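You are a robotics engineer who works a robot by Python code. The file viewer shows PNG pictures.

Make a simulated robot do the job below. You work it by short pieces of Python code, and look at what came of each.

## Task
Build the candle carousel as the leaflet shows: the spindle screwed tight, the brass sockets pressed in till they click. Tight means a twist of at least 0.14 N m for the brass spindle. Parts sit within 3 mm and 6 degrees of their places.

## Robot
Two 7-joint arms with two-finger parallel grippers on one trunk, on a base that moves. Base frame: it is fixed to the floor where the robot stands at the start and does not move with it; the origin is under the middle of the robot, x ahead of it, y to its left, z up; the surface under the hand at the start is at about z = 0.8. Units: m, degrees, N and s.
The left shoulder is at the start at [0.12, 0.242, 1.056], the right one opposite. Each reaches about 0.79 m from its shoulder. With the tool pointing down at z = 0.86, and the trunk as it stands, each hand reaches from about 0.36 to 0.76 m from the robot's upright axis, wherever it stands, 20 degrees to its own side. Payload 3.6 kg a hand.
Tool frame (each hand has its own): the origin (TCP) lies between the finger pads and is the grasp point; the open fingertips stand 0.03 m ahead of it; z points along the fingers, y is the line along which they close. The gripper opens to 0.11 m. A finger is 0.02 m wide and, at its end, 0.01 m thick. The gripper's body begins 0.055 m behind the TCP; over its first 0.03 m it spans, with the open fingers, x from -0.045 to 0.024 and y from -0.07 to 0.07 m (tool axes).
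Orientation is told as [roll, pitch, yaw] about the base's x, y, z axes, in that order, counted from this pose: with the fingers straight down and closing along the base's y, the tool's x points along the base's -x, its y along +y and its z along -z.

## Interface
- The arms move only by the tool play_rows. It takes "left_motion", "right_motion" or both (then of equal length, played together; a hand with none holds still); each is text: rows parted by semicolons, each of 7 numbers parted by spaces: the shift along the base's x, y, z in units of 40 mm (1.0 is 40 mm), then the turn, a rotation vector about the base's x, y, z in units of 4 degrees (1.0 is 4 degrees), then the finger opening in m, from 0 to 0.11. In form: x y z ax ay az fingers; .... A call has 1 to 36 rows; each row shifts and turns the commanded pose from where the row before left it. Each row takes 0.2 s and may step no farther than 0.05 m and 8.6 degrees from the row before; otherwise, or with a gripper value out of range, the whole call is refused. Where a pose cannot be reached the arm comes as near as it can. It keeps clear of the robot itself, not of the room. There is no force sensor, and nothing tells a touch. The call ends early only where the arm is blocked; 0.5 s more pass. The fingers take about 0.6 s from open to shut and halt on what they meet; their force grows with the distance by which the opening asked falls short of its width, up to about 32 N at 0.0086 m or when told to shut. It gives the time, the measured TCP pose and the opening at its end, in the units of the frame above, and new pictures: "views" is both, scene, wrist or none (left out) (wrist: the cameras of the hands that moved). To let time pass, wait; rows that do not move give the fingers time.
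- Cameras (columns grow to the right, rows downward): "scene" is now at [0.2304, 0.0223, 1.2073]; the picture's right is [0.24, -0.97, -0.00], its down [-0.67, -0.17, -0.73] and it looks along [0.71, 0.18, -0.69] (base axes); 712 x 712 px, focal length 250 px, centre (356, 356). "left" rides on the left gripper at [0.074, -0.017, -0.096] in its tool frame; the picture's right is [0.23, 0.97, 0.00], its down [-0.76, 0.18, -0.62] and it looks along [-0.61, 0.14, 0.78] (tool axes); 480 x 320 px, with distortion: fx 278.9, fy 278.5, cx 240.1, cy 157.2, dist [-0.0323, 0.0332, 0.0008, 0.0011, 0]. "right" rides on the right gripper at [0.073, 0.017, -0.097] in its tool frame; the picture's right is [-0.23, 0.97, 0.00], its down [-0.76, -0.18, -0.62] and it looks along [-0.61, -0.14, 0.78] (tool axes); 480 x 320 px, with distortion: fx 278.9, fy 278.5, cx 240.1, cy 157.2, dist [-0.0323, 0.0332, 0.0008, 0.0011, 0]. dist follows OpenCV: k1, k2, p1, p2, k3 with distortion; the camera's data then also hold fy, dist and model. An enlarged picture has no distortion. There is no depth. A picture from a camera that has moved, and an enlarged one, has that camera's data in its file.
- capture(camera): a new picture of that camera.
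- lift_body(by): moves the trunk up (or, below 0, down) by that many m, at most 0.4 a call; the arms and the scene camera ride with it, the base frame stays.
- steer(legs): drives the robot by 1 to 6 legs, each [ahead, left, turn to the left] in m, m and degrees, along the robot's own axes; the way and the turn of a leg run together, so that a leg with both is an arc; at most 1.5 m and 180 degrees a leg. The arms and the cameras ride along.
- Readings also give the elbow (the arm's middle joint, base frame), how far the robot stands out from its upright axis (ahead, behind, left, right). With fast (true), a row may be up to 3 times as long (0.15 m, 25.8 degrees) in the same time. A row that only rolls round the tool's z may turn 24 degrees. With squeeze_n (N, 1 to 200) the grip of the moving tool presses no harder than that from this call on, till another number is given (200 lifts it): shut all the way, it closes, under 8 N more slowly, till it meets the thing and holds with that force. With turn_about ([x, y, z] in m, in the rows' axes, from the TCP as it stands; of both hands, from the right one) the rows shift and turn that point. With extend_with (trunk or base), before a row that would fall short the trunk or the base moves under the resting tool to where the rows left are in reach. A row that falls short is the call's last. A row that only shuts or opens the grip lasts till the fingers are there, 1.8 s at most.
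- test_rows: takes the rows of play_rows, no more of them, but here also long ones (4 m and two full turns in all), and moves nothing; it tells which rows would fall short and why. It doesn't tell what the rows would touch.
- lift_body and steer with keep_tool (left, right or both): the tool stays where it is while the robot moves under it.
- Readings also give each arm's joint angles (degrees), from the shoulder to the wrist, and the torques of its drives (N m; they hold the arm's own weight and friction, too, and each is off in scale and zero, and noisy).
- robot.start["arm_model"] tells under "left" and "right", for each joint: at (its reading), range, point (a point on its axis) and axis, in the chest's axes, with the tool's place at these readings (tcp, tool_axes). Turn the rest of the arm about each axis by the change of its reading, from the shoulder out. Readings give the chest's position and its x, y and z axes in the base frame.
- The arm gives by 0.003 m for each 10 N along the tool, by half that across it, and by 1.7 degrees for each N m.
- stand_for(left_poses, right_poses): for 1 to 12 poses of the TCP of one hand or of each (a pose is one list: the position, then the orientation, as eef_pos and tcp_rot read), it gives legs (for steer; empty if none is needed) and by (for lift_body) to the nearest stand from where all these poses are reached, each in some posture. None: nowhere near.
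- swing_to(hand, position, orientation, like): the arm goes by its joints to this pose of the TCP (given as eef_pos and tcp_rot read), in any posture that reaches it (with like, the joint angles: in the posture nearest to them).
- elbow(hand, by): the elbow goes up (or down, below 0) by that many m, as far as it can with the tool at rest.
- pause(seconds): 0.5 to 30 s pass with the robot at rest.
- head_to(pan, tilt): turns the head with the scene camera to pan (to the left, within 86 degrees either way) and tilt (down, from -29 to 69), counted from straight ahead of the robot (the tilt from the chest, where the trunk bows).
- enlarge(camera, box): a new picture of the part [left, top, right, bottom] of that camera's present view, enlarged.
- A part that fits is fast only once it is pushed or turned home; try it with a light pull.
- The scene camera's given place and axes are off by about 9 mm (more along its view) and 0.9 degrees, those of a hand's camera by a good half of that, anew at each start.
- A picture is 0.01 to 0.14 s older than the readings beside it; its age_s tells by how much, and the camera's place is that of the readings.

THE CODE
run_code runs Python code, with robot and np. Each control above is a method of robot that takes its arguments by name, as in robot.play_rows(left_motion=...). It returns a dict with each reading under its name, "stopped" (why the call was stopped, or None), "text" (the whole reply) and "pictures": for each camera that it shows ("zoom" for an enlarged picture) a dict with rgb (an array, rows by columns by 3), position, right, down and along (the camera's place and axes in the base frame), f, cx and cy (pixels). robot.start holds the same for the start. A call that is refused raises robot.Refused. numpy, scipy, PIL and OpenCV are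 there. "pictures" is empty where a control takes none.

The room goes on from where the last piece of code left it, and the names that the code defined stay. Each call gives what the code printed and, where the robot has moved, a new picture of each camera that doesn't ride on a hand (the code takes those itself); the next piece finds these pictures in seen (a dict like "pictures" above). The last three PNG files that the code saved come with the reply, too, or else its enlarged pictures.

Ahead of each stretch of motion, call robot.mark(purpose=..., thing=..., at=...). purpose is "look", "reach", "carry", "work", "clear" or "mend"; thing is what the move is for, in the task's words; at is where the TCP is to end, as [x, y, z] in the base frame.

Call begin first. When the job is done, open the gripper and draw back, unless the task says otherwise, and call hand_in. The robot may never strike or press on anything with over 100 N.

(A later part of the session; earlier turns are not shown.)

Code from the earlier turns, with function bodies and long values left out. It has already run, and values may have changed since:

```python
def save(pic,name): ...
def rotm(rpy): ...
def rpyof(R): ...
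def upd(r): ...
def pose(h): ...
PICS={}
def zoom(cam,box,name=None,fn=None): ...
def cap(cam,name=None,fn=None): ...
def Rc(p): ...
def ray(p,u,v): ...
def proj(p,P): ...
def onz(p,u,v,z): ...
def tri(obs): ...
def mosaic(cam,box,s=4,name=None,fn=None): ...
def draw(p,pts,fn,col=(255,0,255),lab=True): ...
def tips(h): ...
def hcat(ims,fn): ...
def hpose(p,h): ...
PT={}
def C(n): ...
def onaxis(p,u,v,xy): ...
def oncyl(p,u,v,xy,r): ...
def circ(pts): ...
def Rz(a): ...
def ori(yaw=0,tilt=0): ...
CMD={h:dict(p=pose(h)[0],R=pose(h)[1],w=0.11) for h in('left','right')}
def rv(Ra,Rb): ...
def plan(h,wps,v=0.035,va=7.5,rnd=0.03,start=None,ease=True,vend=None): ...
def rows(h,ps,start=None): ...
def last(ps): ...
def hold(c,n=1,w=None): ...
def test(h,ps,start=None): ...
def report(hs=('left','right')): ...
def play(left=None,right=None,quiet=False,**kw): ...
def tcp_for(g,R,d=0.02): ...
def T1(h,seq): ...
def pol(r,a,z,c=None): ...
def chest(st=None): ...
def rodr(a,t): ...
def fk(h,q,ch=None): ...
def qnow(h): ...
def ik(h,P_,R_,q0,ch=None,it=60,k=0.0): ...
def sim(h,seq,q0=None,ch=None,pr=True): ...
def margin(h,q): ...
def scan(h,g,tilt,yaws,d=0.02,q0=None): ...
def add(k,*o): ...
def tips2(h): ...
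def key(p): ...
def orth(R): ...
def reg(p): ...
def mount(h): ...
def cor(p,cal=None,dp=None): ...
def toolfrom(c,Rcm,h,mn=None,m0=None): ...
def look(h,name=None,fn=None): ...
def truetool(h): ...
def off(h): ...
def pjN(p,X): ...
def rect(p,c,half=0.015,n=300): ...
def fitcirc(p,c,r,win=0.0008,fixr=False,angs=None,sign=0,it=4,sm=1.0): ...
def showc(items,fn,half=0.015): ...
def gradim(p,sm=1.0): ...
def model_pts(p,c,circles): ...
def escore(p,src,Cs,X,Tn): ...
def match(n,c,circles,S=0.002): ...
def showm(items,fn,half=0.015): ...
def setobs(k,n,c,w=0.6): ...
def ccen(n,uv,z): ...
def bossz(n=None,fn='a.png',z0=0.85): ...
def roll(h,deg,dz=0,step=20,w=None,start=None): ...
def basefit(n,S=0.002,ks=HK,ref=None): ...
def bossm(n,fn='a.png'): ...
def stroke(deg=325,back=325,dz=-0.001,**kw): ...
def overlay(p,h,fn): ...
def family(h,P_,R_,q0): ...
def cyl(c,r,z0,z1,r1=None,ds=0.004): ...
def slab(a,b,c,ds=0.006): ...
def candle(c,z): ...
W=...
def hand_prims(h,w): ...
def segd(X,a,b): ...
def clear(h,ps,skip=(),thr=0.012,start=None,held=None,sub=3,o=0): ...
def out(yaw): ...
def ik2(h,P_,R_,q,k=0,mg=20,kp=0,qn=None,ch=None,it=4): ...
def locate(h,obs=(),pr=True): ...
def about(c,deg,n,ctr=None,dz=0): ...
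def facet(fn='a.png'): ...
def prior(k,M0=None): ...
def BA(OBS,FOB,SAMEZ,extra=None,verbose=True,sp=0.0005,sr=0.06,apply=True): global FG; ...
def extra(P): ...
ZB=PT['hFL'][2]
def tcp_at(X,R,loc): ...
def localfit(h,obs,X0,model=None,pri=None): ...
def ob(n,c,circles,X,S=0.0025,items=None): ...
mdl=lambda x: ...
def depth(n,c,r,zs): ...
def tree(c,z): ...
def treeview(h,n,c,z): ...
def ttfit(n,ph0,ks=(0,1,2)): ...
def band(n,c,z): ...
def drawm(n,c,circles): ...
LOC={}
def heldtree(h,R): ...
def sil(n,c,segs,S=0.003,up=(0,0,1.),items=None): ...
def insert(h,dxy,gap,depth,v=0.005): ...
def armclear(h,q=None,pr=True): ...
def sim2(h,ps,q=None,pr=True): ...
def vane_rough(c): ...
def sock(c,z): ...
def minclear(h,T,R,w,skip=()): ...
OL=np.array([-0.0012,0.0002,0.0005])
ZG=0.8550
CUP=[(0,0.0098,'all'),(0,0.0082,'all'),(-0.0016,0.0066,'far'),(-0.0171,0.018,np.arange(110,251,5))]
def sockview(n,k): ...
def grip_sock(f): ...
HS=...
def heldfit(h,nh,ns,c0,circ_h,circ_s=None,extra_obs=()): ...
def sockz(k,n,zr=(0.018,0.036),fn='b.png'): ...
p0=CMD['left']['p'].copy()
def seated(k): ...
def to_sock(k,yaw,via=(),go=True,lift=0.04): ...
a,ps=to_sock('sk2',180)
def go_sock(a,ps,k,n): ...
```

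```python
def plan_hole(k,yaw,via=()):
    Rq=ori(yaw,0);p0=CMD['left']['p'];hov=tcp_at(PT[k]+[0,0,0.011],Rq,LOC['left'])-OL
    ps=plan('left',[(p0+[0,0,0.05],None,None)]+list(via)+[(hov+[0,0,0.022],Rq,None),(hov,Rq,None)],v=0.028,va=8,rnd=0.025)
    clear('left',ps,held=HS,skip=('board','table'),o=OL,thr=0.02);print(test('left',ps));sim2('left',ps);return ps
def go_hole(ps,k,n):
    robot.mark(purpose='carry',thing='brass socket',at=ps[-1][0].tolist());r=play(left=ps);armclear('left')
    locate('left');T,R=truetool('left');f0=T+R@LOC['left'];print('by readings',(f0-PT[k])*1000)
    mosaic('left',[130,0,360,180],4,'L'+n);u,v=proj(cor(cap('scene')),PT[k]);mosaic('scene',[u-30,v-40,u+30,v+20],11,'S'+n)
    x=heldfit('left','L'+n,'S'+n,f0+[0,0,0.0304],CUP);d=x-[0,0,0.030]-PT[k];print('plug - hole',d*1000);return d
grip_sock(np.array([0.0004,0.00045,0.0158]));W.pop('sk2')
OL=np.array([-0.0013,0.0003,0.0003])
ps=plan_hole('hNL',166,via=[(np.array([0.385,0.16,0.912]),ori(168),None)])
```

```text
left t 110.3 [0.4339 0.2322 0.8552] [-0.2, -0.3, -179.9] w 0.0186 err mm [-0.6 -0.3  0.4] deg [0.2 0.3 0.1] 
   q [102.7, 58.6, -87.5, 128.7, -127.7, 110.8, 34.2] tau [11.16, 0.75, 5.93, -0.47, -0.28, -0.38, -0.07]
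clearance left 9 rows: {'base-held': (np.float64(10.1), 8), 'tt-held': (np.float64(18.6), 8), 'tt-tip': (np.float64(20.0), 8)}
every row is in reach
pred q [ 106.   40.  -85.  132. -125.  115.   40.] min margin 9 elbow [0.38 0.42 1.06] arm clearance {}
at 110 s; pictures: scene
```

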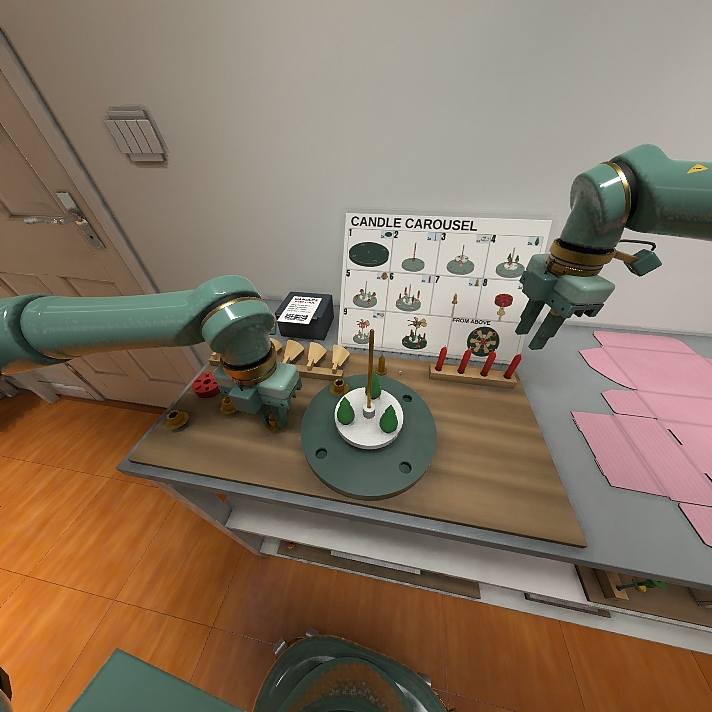

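```python
ps=plan_hole('hNL',164);print(minclear('left',np.r_[PT['hNL'][:2],ZB+0.033],ori(164),0.031,('base','board','table')))
d=go_hole(ps,'hNL','27')
```

```text
clearance left 8 rows: {'base-held': (np.float64(10.1), 7), 'tt-held': (np.float64(18.6), 7)}
every row is in reach
pred q [ 106.   40.  -85.  132. -125.  115.   38.] min margin 12 elbow [0.38 0.42 1.06] arm clearance {}
(np.float64(0.017889166501602077), 'ttfing')
left t 112.4 [0.3959 0.1334 0.8872] [0.1, 0.2, 163.8] w 0.0186 err mm [-1.4  1.1  0.9] deg [-0.15 -0.16 -0.2 ] 
   q [106.1, 40.2, -84.6, 132.5, -125.2, 115.2, 37.9] tau [12.17, 0.54, 5.85, -0.49, -0.09, -0.23, -0.02]
arm left elbow [0.378 0.422 1.056] {}
locate left off mm [-1.02  0.68  0.41] deg [-0.08 -0.2  -0.23] res []
by readings [ 0.433   0.3179 11.1072]
localfit res [-0.2  0.1  0.3  0.  -0. ] sd mm [0.27 0.23 0.51] off [-1.14  1.17  0.49]
held in tool [ 1.04  0.7  14.21] expected [ 0.11  0.01 14.1 ]
[(719, 922, 3), (712, 712, 3)]
plug - hole [ 1.0103 -0.1186 11.4879]
at 112 s; pictures: scene, a.png
```

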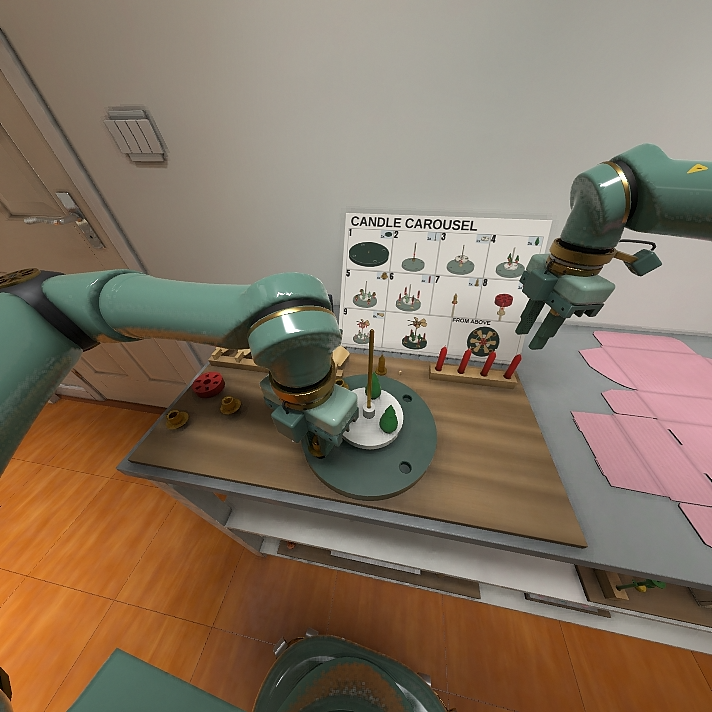

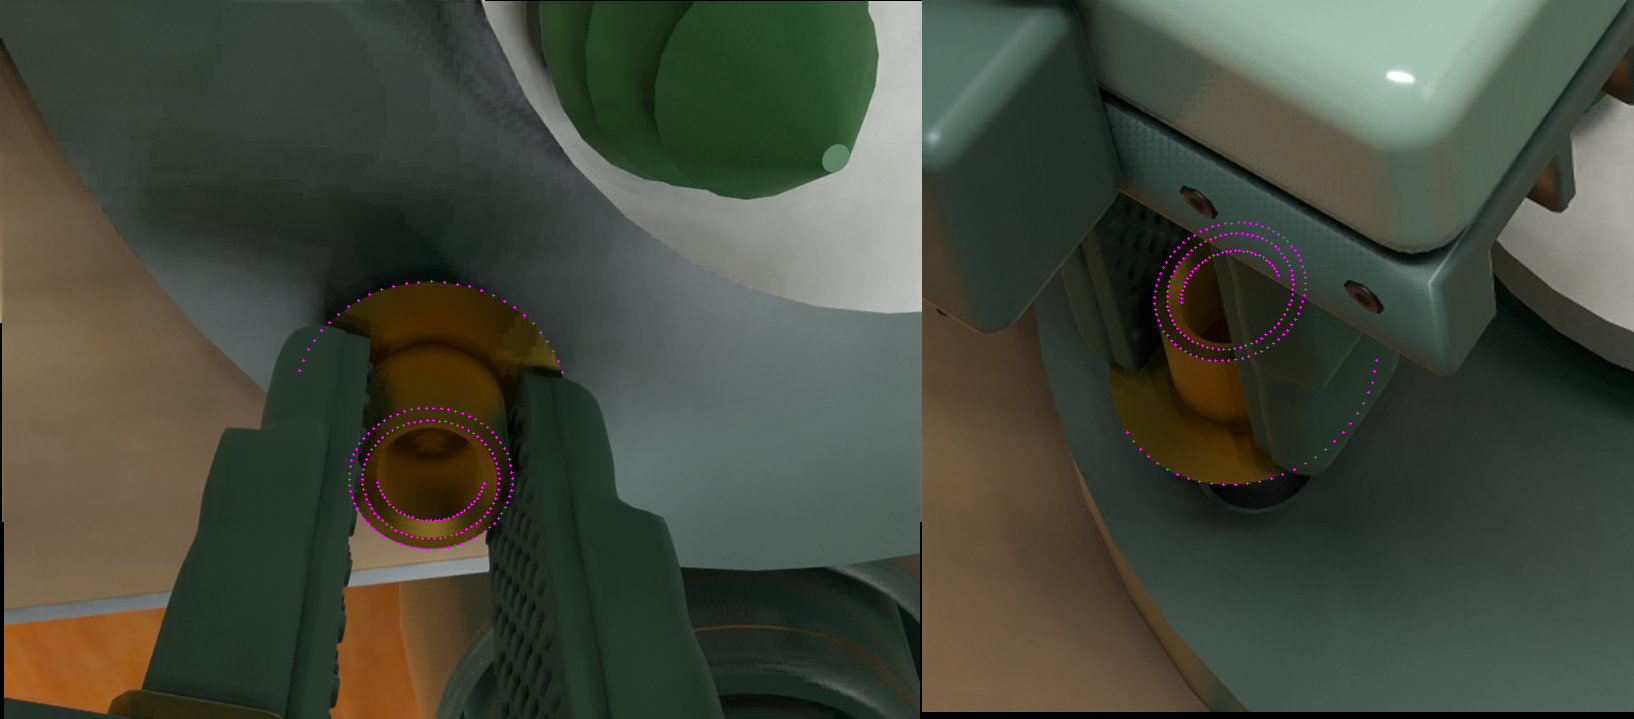

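```python
def press(k,d,n,over=0.0085):
    ps=insert('left',-d[:2],d[2],0.010+over,v=0.0045)
    robot.mark(purpose='work',thing='brass socket',at=ps[-1][0].tolist());r=play(left=ps);o=locate('left');z=sockz(k,'S'+n,fn=None);mosaic('left',[130,0,360,180],3,'L'+n)
    return o,z
def pull(k,o,n,n0):
    p0=CMD['left']['p'].copy();ps=plan('left',[(p0+[0,0,o[2]-0.0005+0.0018],None,None)],v=0.005)
    robot.mark(purpose='work',thing='brass socket',at=ps[-1][0].tolist());r=play(left=ps);locate('left');z=sockz(k,'S'+n);mosaic('left',[130,0,360,180],3,'L'+n)
    hcat([PICS['L'+n0]['rgb'],PICS['L'+n]['rgb']],'a.png')
o,z=press('hNL',d,'28')
if z<0.0208: pull('hNL',o,'29','28')
```

```text
left t 114.4 [0.3964 0.1321 0.8647] [-0.1, 0.6, 163.7] w 0.0186 err mm [ 0.1 -0.3  8.4] deg [-0.07 -0.6  -0.3 ] 
   q [103.4, 40.3, -86.8, 132.9, -128.5, 113.0, 39.1] tau [6.77, -0.42, 1.37, 0.45, 0.06, -0.71, 0.07]
locate left off mm [-0.06 -0.3   7.07] deg [-0.05 -0.59 -0.26] res []
hNL cup top above base mm 19.52 lateral [0. 0.]
left t 115.5 [0.3966 0.1321 0.8648] [-0.1, 0.3, 163.7] w 0.0185 err mm [ 0.3 -0.3  0.1] deg [ 0.01 -0.32 -0.3 ] 
   q [103.5, 40.3, -86.7, 133.0, -128.2, 113.2, 39.2] tau [13.87, 0.66, 7.04, 0.6, 0.29, -0.06, 0.0]
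locate left off mm [ 0.06 -0.28  0.7 ] deg [ 0.02 -0.31 -0.26] res []
hNL cup top above base mm 19.82 lateral [ 0.04 -0.15]
[(543, 691, 3), (543, 691, 3)]
at 116 s; pictures: scene, b.png, a.png
```

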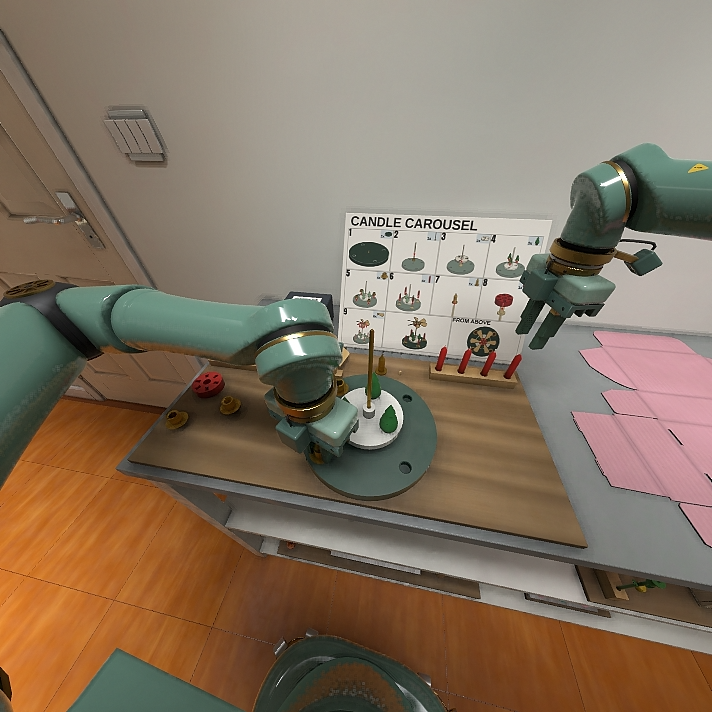

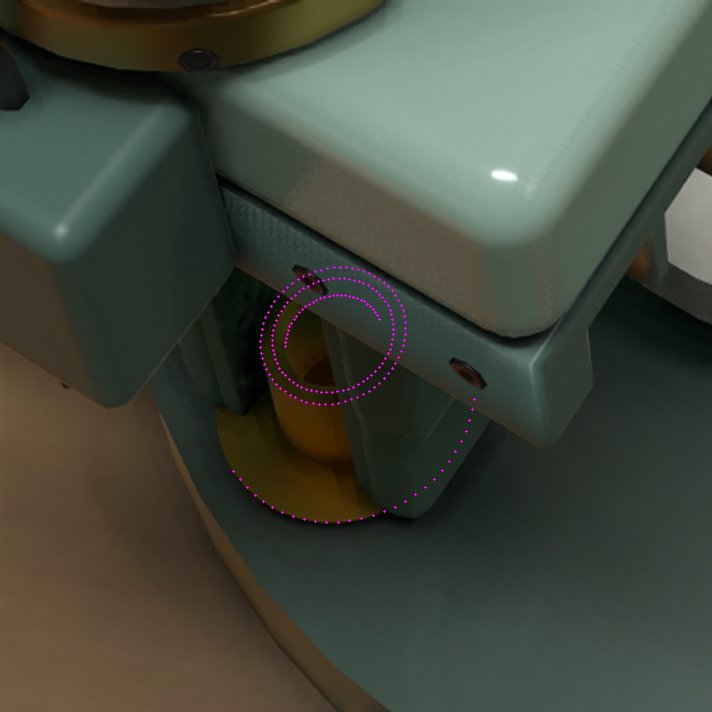

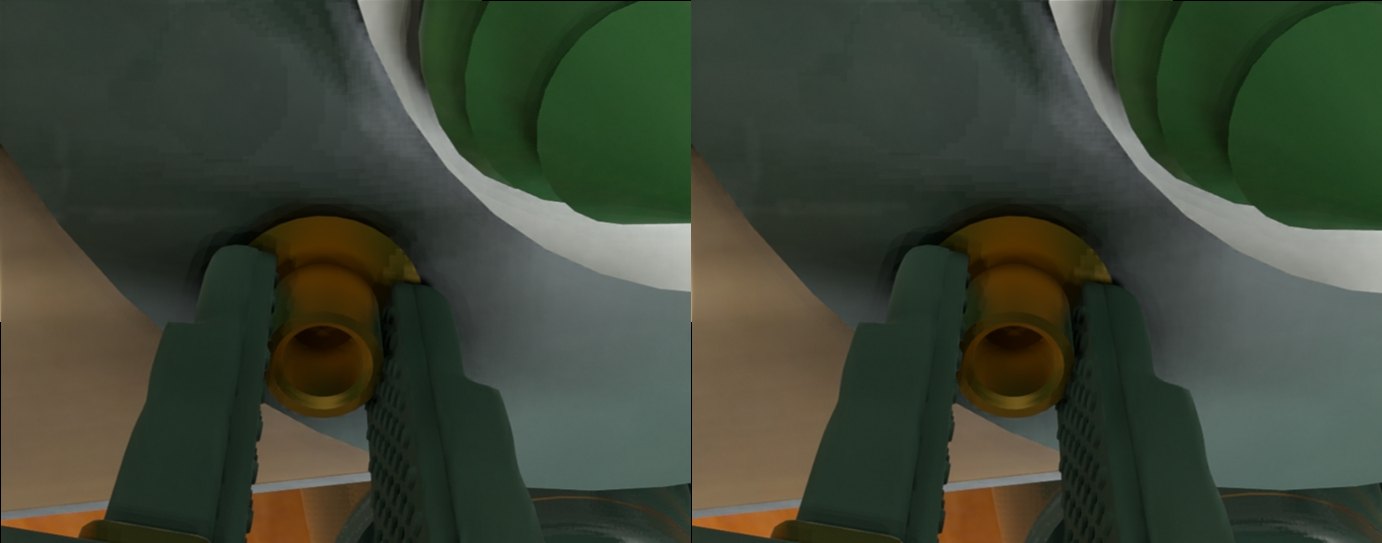

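```python
p0=CMD['left']['p'].copy();r=play(left=[(p0+[0,0,0.0016],CMD['left']['R'],0.0)]);locate('left');z=sockz('hNL','S30',fn=None)
W['shNL']=seated('hNL')
a,ps=to_sock('sk3',158,via=[])
```

```text
left t 115.9 [0.3966 0.1321 0.8649] [0.0, 0.3, 163.8] w 0.0185 err mm [ 0.3 -0.3 -1.4] deg [-0.08 -0.29 -0.2 ] 
   q [103.5, 40.3, -86.7, 133.0, -128.2, 113.2, 39.2] tau [14.84, 0.48, 7.95, 0.58, 0.27, 0.01, 0.0]
locate left off mm [ 0.1  -0.37 -0.87] deg [-0.04 -0.28 -0.2 ] res []
hNL cup top above base mm 19.72 lateral [ 0.04 -0.15]
clearance left 11 rows: {'base-tip': (np.float64(9.5), 0), 'shNL-tip': (np.float64(5.6), 0), 'sk3-tip': (np.float64(3.6), 10)}
every row is in reach
pred q [ 108.   74.  -93.  124. -125.  107.   -6.] min margin 11 elbow [0.24 0.53 1.06] arm clearance {}
at 116 s; pictures: scene, 600_zoom.png
```

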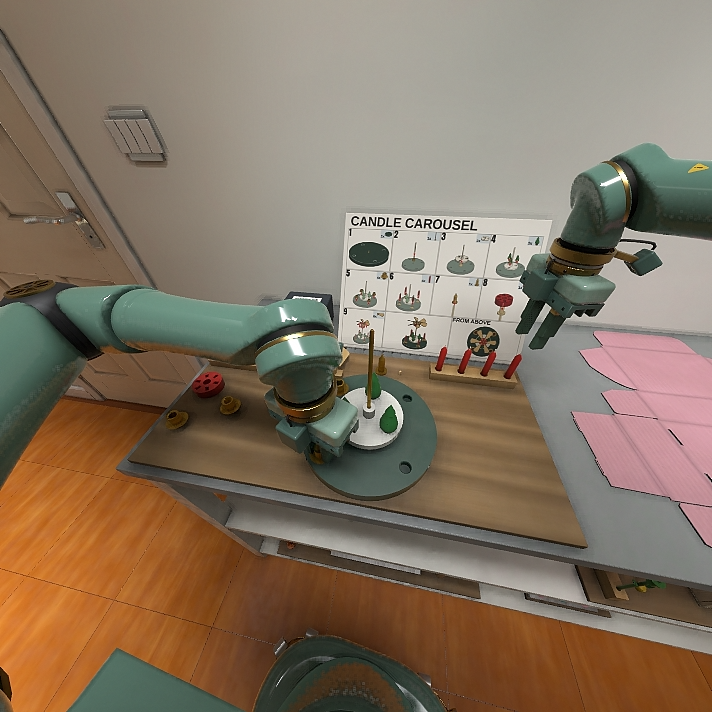

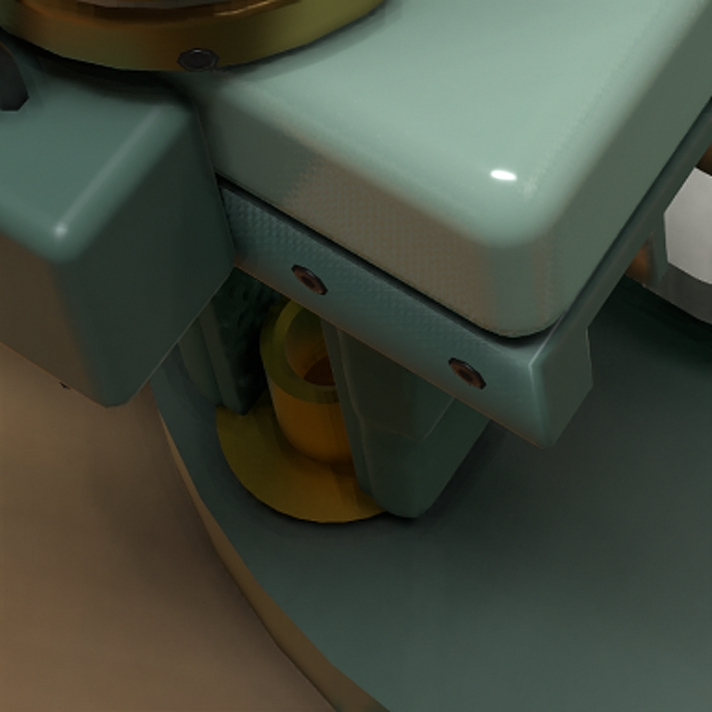

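```python
f=go_sock(a,ps,'sk3','L31');sockz('hNL','S31')
def with_elbow(h,dz,q=None):
    q=qnow(h) if q is None else q;T,R,pts,_=fk(h,q);F=family(h,T,R,q);return min(F,key=lambda x:abs(x[2][3][2]-pts[3][2]-dz))[1]
LOC['left']=np.array([0,0,0.0445])
Rq=ori(150,0);hov=tcp_at(PT['hFR']+[0,0,0.011],Rq,LOC['left'])-OL
pp=plan('left',[(CMD['left']['p']+[0,0,0.05],None,None),(np.array([0.565,0.17,0.93]),ori(152),None),(np.array([0.57,0.05,0.93]),Rq,None),(hov+[0.003,0,0.022],Rq,None),(hov,Rq,None),(hov-[0,0,0.023],Rq,None)],v=0.028,rnd=0.03)
clear('left',pp[:-3],held=HS,skip=('board','table','sk3'),o=OL,thr=0.02)
for dz in(0,0.08,0.12,0.15): q=with_elbow('left',dz);print(dz,np.degrees(q).round(),end=' ');sim2('left',pp,q)
```

```text
left t 119.4 [0.4447 0.3304 0.8582] [0.1, -0.2, 158.2] w 0.0323 err mm [0.6 0.1 1.5] deg [-0.02  0.22  0.2 ] 
   q [106.5, 73.5, -91.2, 123.8, -125.2, 108.2, -6.1] tau [9.34, 1.15, 6.3, 0.36, -0.12, -0.22, 0.0]
locate left off mm [ 0.72 -1.24  1.32] deg [0.01 0.15 0.19] res []
seen [ 0.86 -1.35  0.  ] 2.36
localfit res [-0.4  0.4] sd mm [] off [ 0.2  -0.03  1.79]
cup top in tool [-1.46  0.25 17.7 ]
hNL cup top above base mm 19.82 lateral [ 0.04 -0.15]
clearance left 16 rows: {}
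0 [ 102.   73.  -86.  124. -127.  110.   -7.] pred q [ 103.   13.  -85.   87. -132.  115.    6.] min margin 20 elbow [0.43 0.28 1.04] arm clearance {'rod': 8}
0.08 [ 150.   65. -143.  124. -106.   84.    3.] pred q [ 126.    8. -117.   87.  -91.   81.   17.] min margin 5 elbow [0.42 0.26 1.15] arm clearance {'rod': 21}
0.12 [ 150.   65. -143.  124. -106.   84.    3.] pred q [ 126.    8. -117.   87.  -91.   81.   17.] min margin 5 elbow [0.42 0.26 1.15] arm clearance {'rod': 21}
0.15 [ 150.   65. -143.  124. -106.   84.    3.] pred q [ 126.    8. -117.   87.  -91.   81.   17.] min margin 5 elbow [0.42 0.26 1.15] arm clearance {'rod': 21}
at 119 s; pictures: scene, a.png, b.png
```

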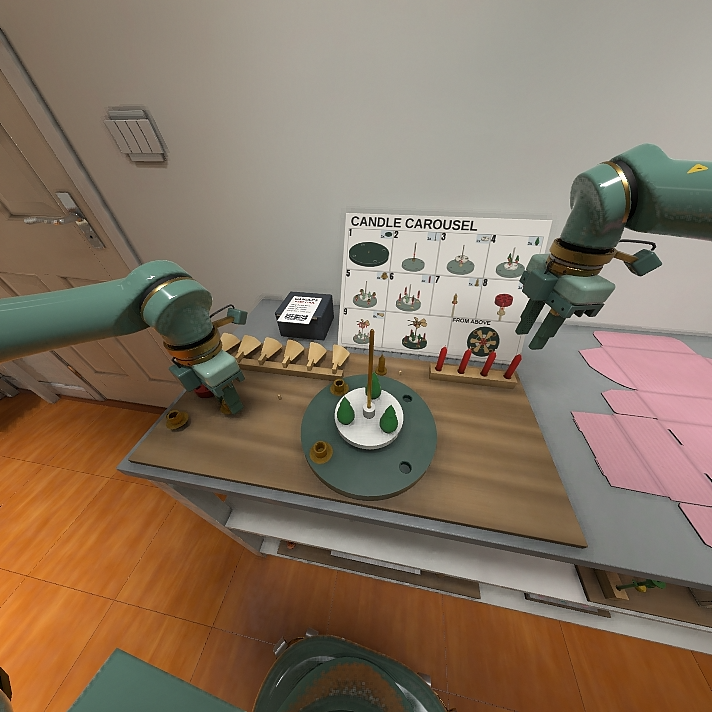

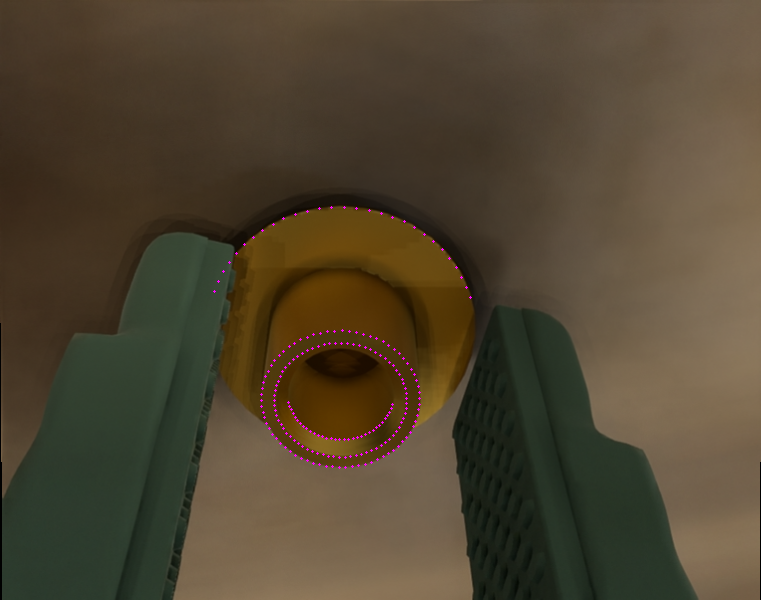

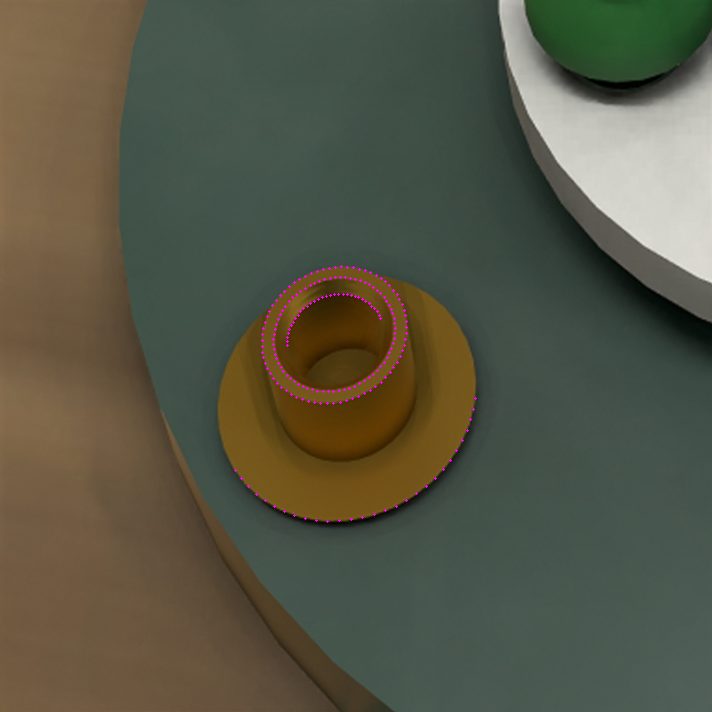

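```python
grip_sock(f*np.array([0.8,1,1]));W.pop('sk3')
ps=plan('left',[(CMD['left']['p']+[0,0,0.05],None,None),(np.array([0.555,0.18,0.93]),ori(152),None),(np.array([0.565,0.05,0.925]),Rq,None),(hov+[0.002,0,0.018],Rq,None),(hov,Rq,None)],v=0.03,rnd=0.035)
clear('left',ps,held=HS,skip=('board','table'),o=OL,thr=0.02);print(test('left',ps));sim2('left',ps)
```

```text
left t 120.1 [0.4429 0.3303 0.8573] [0.0, 0.1, 158.0] w 0.0184 err mm [ 0.  -0.2  4.2] deg [-0.04 -0.09 -0.  ] 
   q [106.0, 73.8, -91.2, 124.0, -125.3, 107.6, -6.0] tau [8.19, 1.47, 4.43, 0.09, 0.09, 0.11, -0.06]
clearance left 17 rows: {'base-held': (np.float64(10.1), 16), 'tt-held': (np.float64(18.8), 16)}
every row is in reach
pred q [ 107.   13.  -87.   87. -127.  114.    7.] min margin 20 elbow [0.43 0.28 1.06] arm clearance {'rod': 19}
at 120 s; pictures: scene
```

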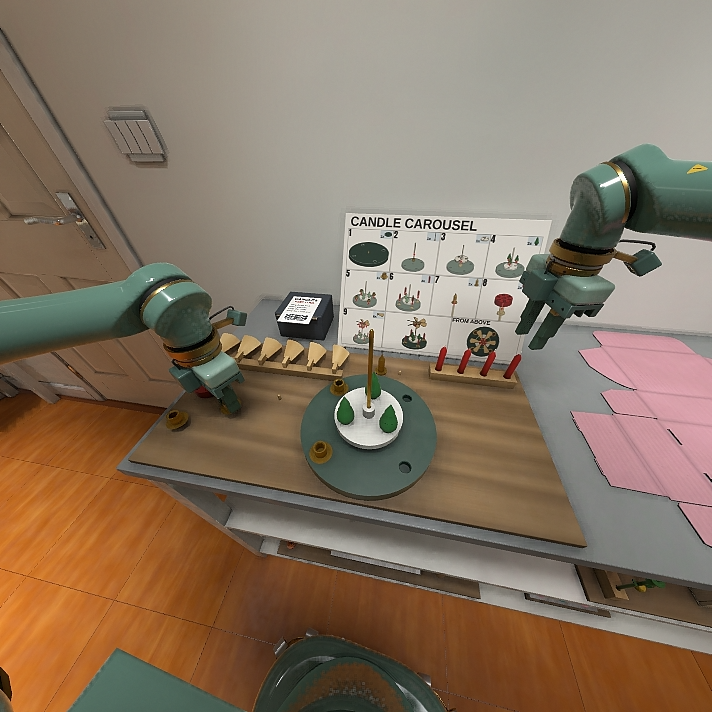

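```python
LOC['left']=np.array([0,0,0.0165+0.0304]);hov=tcp_at(PT['hFR']+[0,0,0.018],Rq,LOC['left'])-OL
ps=plan('left',[(CMD['left']['p']+[0,0,0.055],None,None),(np.array([0.555,0.18,0.935]),ori(152),None),(np.array([0.562,0.05,0.93]),Rq,None),(hov+[0.002,0,0.014],Rq,None),(hov,Rq,None)],v=0.03,rnd=0.035)
clear('left',ps,held=HS,skip=('board','table'),o=OL,thr=0.02);sim2('left',ps)
robot.mark(purpose='carry',thing='brass socket',at=hov.tolist());r=play(left=ps);armclear('left')
r=robot.elbow(hand='left',by=0.12);upd(r);print(r['stopped']);report(['left']);armclear('left')
def meas_hole(k,n):
    locate('left');T,R=truetool('left');f0=T+R@LOC['left'];print('by readings',(f0-PT[k])*1000)
    mosaic('left',[130,0,360,180],4,'L'+n);u,v=proj(cor(cap('scene')),PT[k]);mosaic('scene',[u-30,v-42,u+30,v+18],11,'S'+n)
    x=heldfit('left','L'+n,'S'+n,f0+[0,0,0.0304],CUP);d=x-[0,0,0.030]-PT[k];print('plug - hole',d*1000);return d
d=meas_hole('hFR','32')
```

```text
clearance left 17 rows: {'tt-held': (np.float64(18.9), 16), 'base-held': (np.float64(19.5), 16)}
pred q [ 108.   13.  -87.   87. -126.  114.    6.] min margin 20 elbow [0.43 0.28 1.07] arm clearance {'rod': 25}
left t 123.9 [0.5393 0.0142 0.8976] [0.1, 0.0, 149.8] w 0.0184 err mm [1.2 0.4 1.9] deg [-0.09  0.05 -0.2 ] 
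   q [109.4, 13.0, -88.3, 86.9, -124.2, 113.0, 6.7] tau [16.96, 1.24, 7.07, -0.11, 0.03, -0.15, -0.08]
arm left elbow [0.432 0.283 1.075] {'rod': 29}
None
left t 125.1 [0.5385 0.014  0.8975] [0.0, -0.1, 149.8] w 0.0184 err mm [0.4 0.2 1.8] deg [ 0.05  0.09 -0.2 ] 
   q [133.8, 6.2, -121.8, 86.7, -80.5, 78.7, 13.4] tau [16.94, 3.25, 5.69, -3.29, -0.07, -0.07, -0.07]
arm left elbow [0.405 0.252 1.19 ] {'rod': 49}
locate left off mm [ 0.46 -0.54  1.82] deg [ 0.06  0.13 -0.17] res []
by readings [ 1.6532 -0.7903 19.5163]
localfit res [-0.5  0.   0.6  0.3  0.8] sd mm [0.39 0.2  0.42] off [0.94 1.07 1.83]
held in tool [-0.6   1.02 15.74] expected [-0.08  0.01 16.5 ]
[(719, 922, 3), (712, 712, 3)]
plug - hole [ 1.1789  0.2144 20.682 ]
at 125 s; pictures: scene, a.png
```

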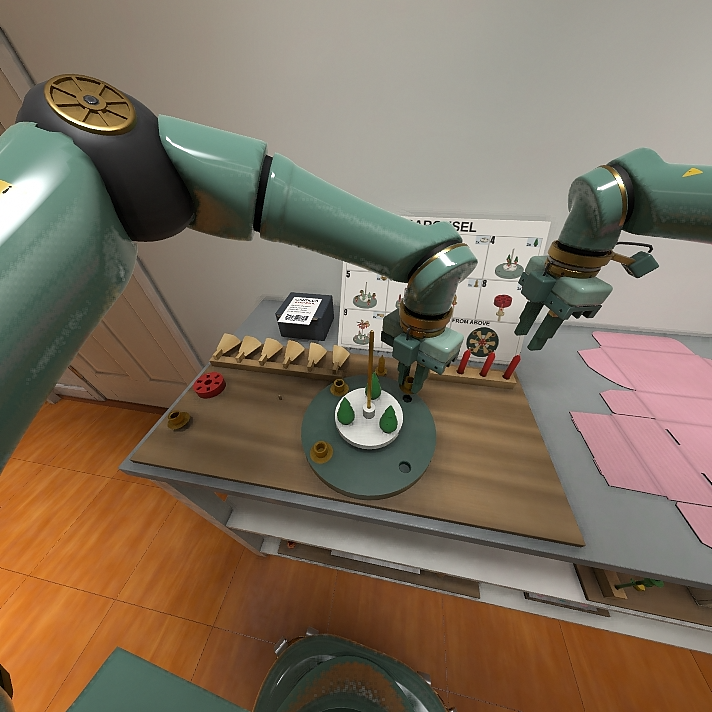

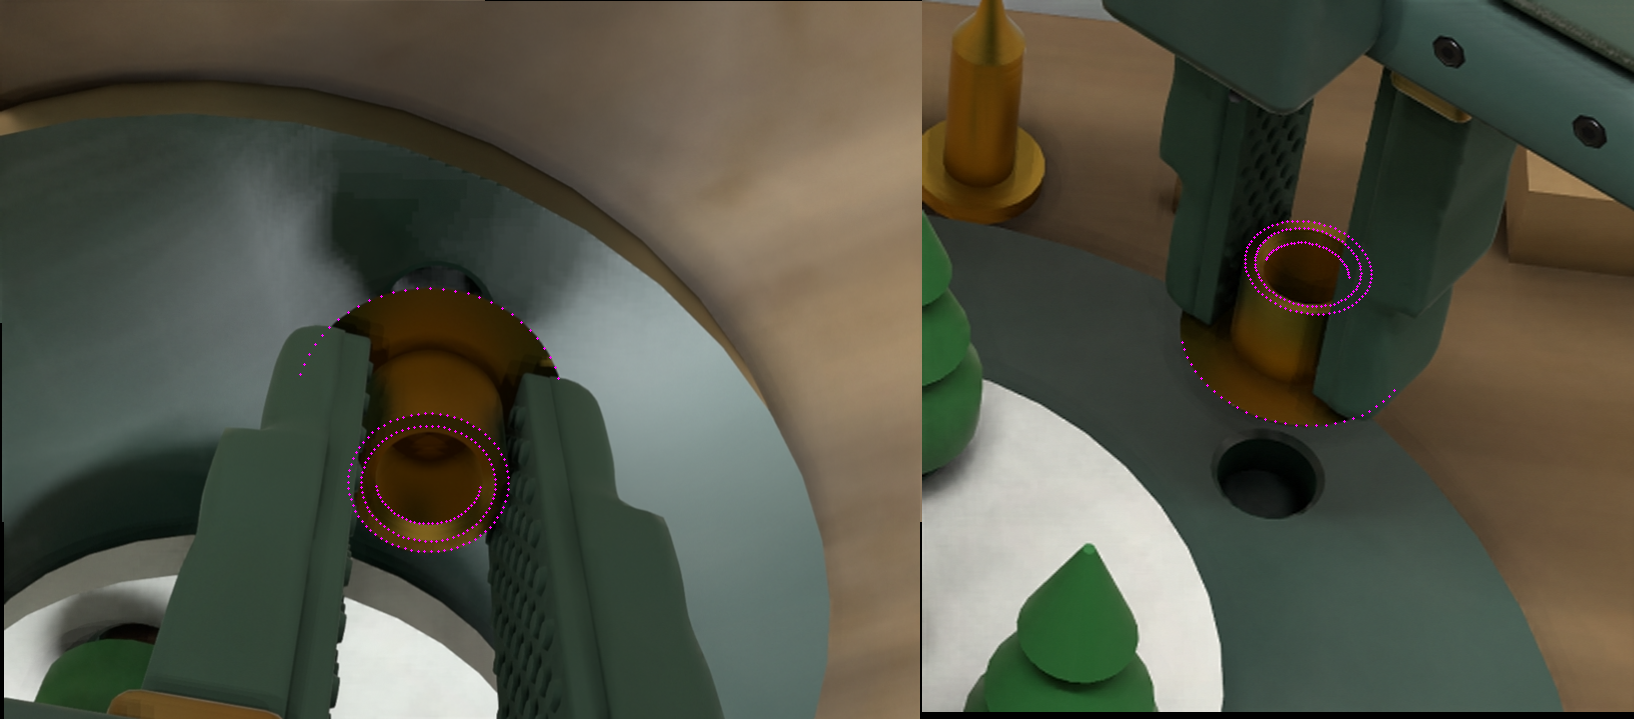

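```python
def pull(k,o,n,n0,o0=0.0005):
    p0=CMD['left']['p'].copy();ps=plan('left',[(p0+[0,0,o[2]-o0+0.0026],None,None)],v=0.005)
    robot.mark(purpose='work',thing='brass socket',at=ps[-1][0].tolist());r=play(left=ps);locate('left');z=sockz(k,'S'+n);mosaic('left',[130,0,360,180],3,'L'+n)
    hcat([PICS['L'+n0]['rgb'],PICS['L'+n]['rgb']],'a.png')
o,z=press('hFR',d,'33');armclear('left')
if z<0.0208: pull('hFR',o,'34','33',0.0012)
```

```text
left t 127.5 [0.5374 0.013  0.8675] [0.1, 0.3, 149.7] w 0.0184 err mm [ 0.4 -0.6 11. ] deg [-0.24 -0.21 -0.3 ] 
   q [130.2, 5.8, -122.8, 87.2, -82.8, 75.0, 16.3] tau [7.92, 0.15, 0.57, -0.06, -0.12, -0.32, 0.07]
locate left off mm [ 0.66 -0.46 10.04] deg [-0.19 -0.22 -0.23] res []
hFR cup top above base mm 19.4 lateral [ 0.04 -0.15]
arm left elbow [0.411 0.248 1.17 ] {'rod': 24}
left t 128.5 [0.5375 0.013  0.8675] [0.1, 0.2, 149.7] w 0.0184 err mm [ 0.5 -0.6 -0.4] deg [-0.19 -0.12 -0.3 ] 
   q [130.5, 6.0, -122.7, 87.8, -82.8, 75.1, 16.7] tau [18.35, 3.35, 6.17, -2.33, 0.45, 0.65, -0.02]
locate left off mm [ 0.69 -0.47 -1.36] deg [-0.14 -0.15 -0.23] res []
hFR cup top above base mm 19.6 lateral [ 0.04 -0.15]
[(543, 691, 3), (543, 691, 3)]
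at 129 s; pictures: scene, b.png, a.png
```

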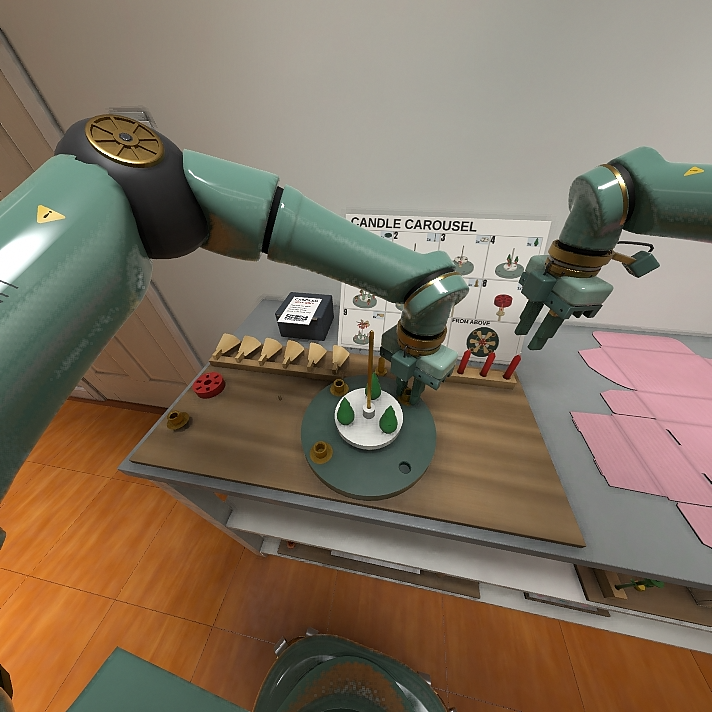

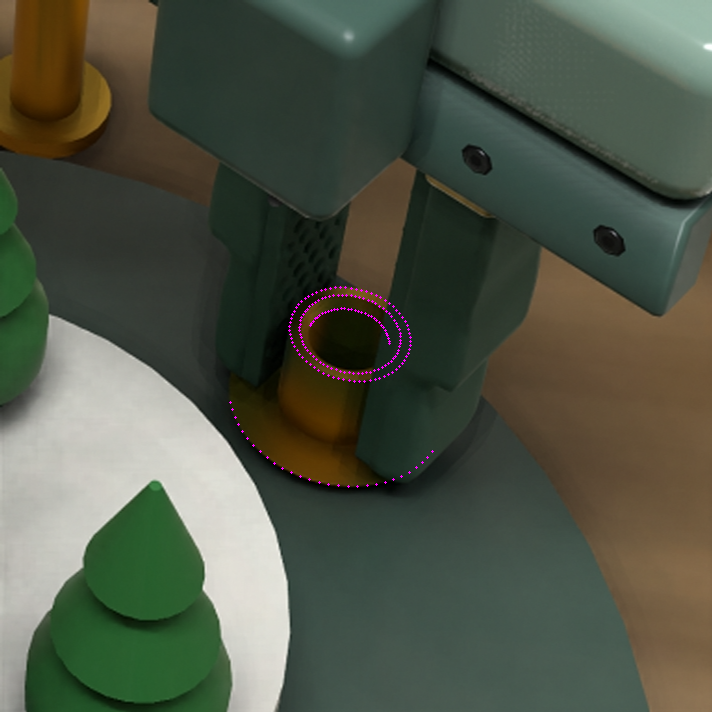

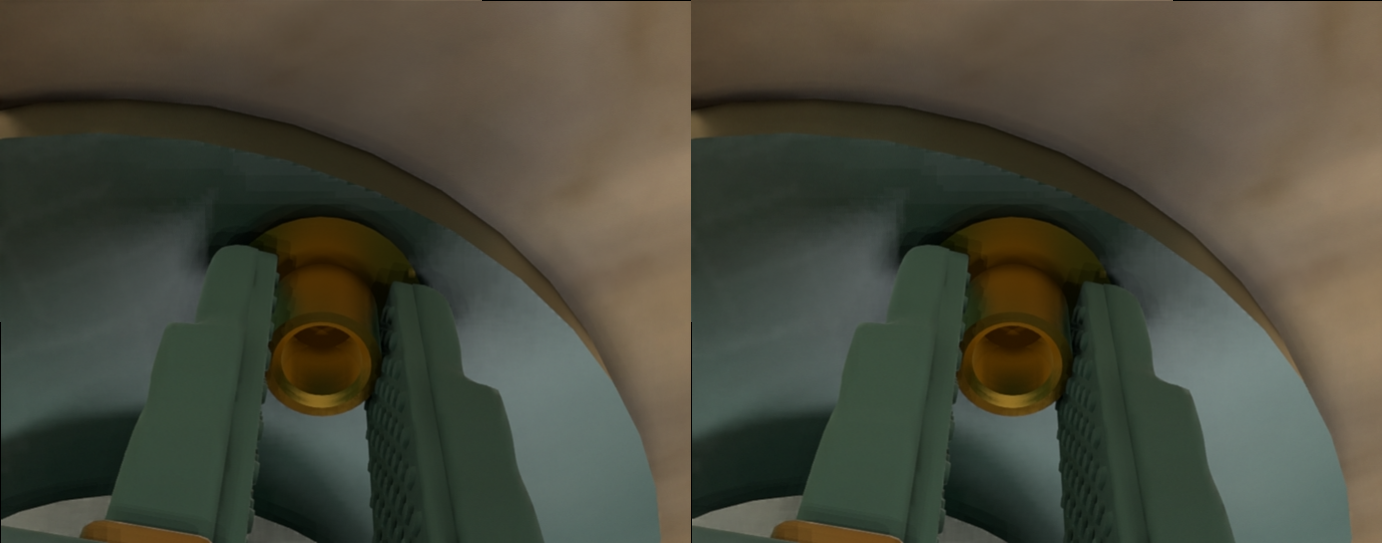

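```python
W['shFR']=seated('hFR')
u,v=proj(cor(cap('scene')),PT['sk4']);mosaic('scene',[u-30,v-30,u+30,v+30],11,'tmp');m,q=match('tmp',PT['sk4'],CUP,0.002);print((m-PT['sk4'])*1000,q);PT['sk4'][:2]=m[:2]
a,ps=to_sock('sk4',105,via=[(np.array([0.562,0.05,0.93]),ori(150),None),(np.array([0.55,0.18,0.93]),ori(140),None)])
q=sim2('left',ps,pr=False)
Rq=ori(83,0);hov=tcp_at(PT['hNR']+[0,0,0.014],Rq,np.array([0,0,0.0445]))-OL
pp=plan('left',[(ps[-1][0]+[0,0,0.05],None,None),(np.array([0.345,0.20,0.93]),ori(70),None),(np.array([0.35,0.05,0.925]),ori(70),None),(hov+[-0.004,0,0.018],Rq,None),(hov,Rq,None),(hov-[0,0,0.026],Rq,None)],v=0.028,rnd=0.03,start=last(ps))
clear('left',pp[:-3],held=HS,skip=('board','table','sk4'),o=OL,thr=0.02,start=last(ps));sim2('left',pp,q)
```

```text
[-0.1538 -0.1938  0.    ] 2.01
clearance left 20 rows: {'base-tip': (np.float64(11.0), 0), 'shFR-tip': (np.float64(5.2), 0), 'sk4-tip': (np.float64(3.6), 19)}
every row is in reach
pred q [ 157.   92. -142.  128. -127.  109.  -73.] min margin 3 elbow [0.14 0.55 1.05] arm clearance {'rod': 36}
clearance left 18 rows: {}
pred q [  87.   12.  -72.  115. -158.  142.  -55.] min margin 2 elbow [0.42 0.28 0.96] arm clearance {'rod': -1, 'trB': 43}
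at 129 s; pictures: scene, 651_zoom.png
```

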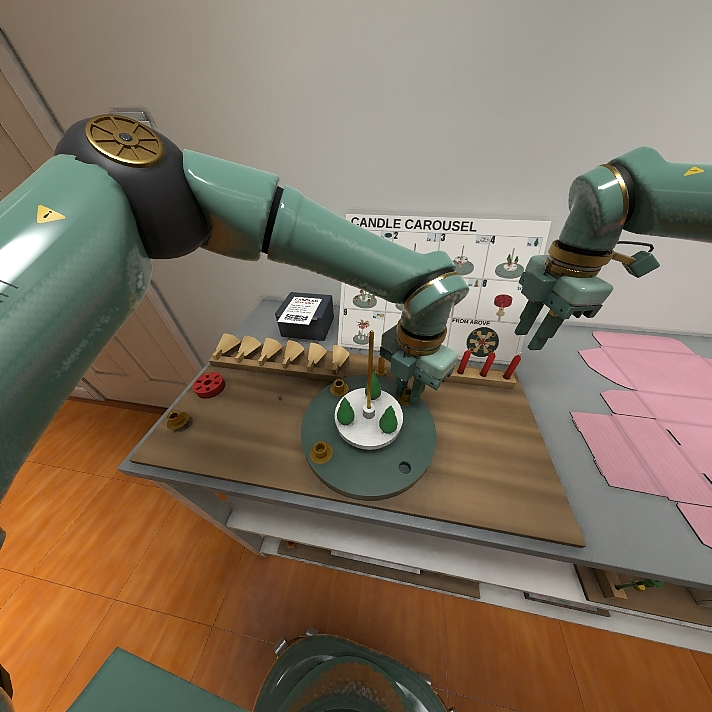

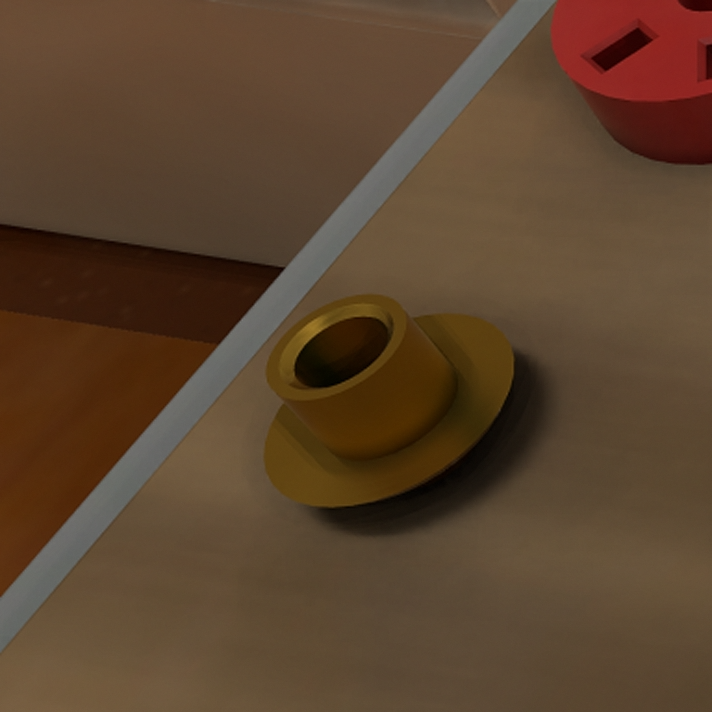

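```python
f=go_sock(a,ps,'sk4','L35');sockz('hFR','S35');armclear('left')
Rq=ori(83,0);hov=tcp_at(PT['hNR']+[0,0,0.02],Rq,np.array([0,0,0.0445]))-OL
pp=plan('left',[(CMD['left']['p']+[0,0,0.055],None,None),(np.array([0.38,0.20,0.95]),ori(80),None),(np.array([0.38,0.05,0.945]),ori(80),None),(hov+[-0.004,0,0.018],Rq,None),(hov,Rq,None)],v=0.03,rnd=0.03)
clear('left',pp,held=HS,skip=('board','table','sk4'),o=OL,thr=0.025);q=sim2('left',pp);print(test('left',pp))
```

```text
left t 133.7 [0.3929 0.4062 0.8576] [0.0, 0.1, 105.1] w 0.0325 err mm [-0.7  1.3  0.9] deg [-0.1  -0.03  0.1 ] 
   q [143.3, 91.6, -127.8, 127.8, -126.4, 109.1, -73.6] tau [6.49, -5.58, 6.4, 0.39, 0.03, -0.08, -0.07]
locate left off mm [-0.64  0.8   0.47] deg [-0.08 -0.03  0.1 ] res []
seen [-0.56 -0.97  0.  ] 2.24
localfit res [-0.4  0.2] sd mm [] off [-0.04  1.57  0.72]
cup top in tool [ 0.88  1.55 16.62]
hFR cup top above base mm 19.7 lateral [ 0.04 -0.15]
arm left elbow [0.142 0.555 1.048] {}
clearance left 18 rows: {'rod-body': (np.float64(21.0), 14), 'trC-tip': (np.float64(17.0), 16), 'trC-fing': (np.float64(17.9), 17), 'trC-held': (np.float64(22.8), 17), 'tt-tip': (np.float64(16.3), 17), 'tt-held': (np.float64(18.8), 17), 'base-held': (np.float64(19.1), 17)}
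pred q [ 127.   13. -104.  114. -100.   88.  -26.] min margin 7 elbow [0.41 0.28 1.16] arm clearance {'rod': 41}
every row is in reach
at 134 s; pictures: scene, a.png, b.png
```

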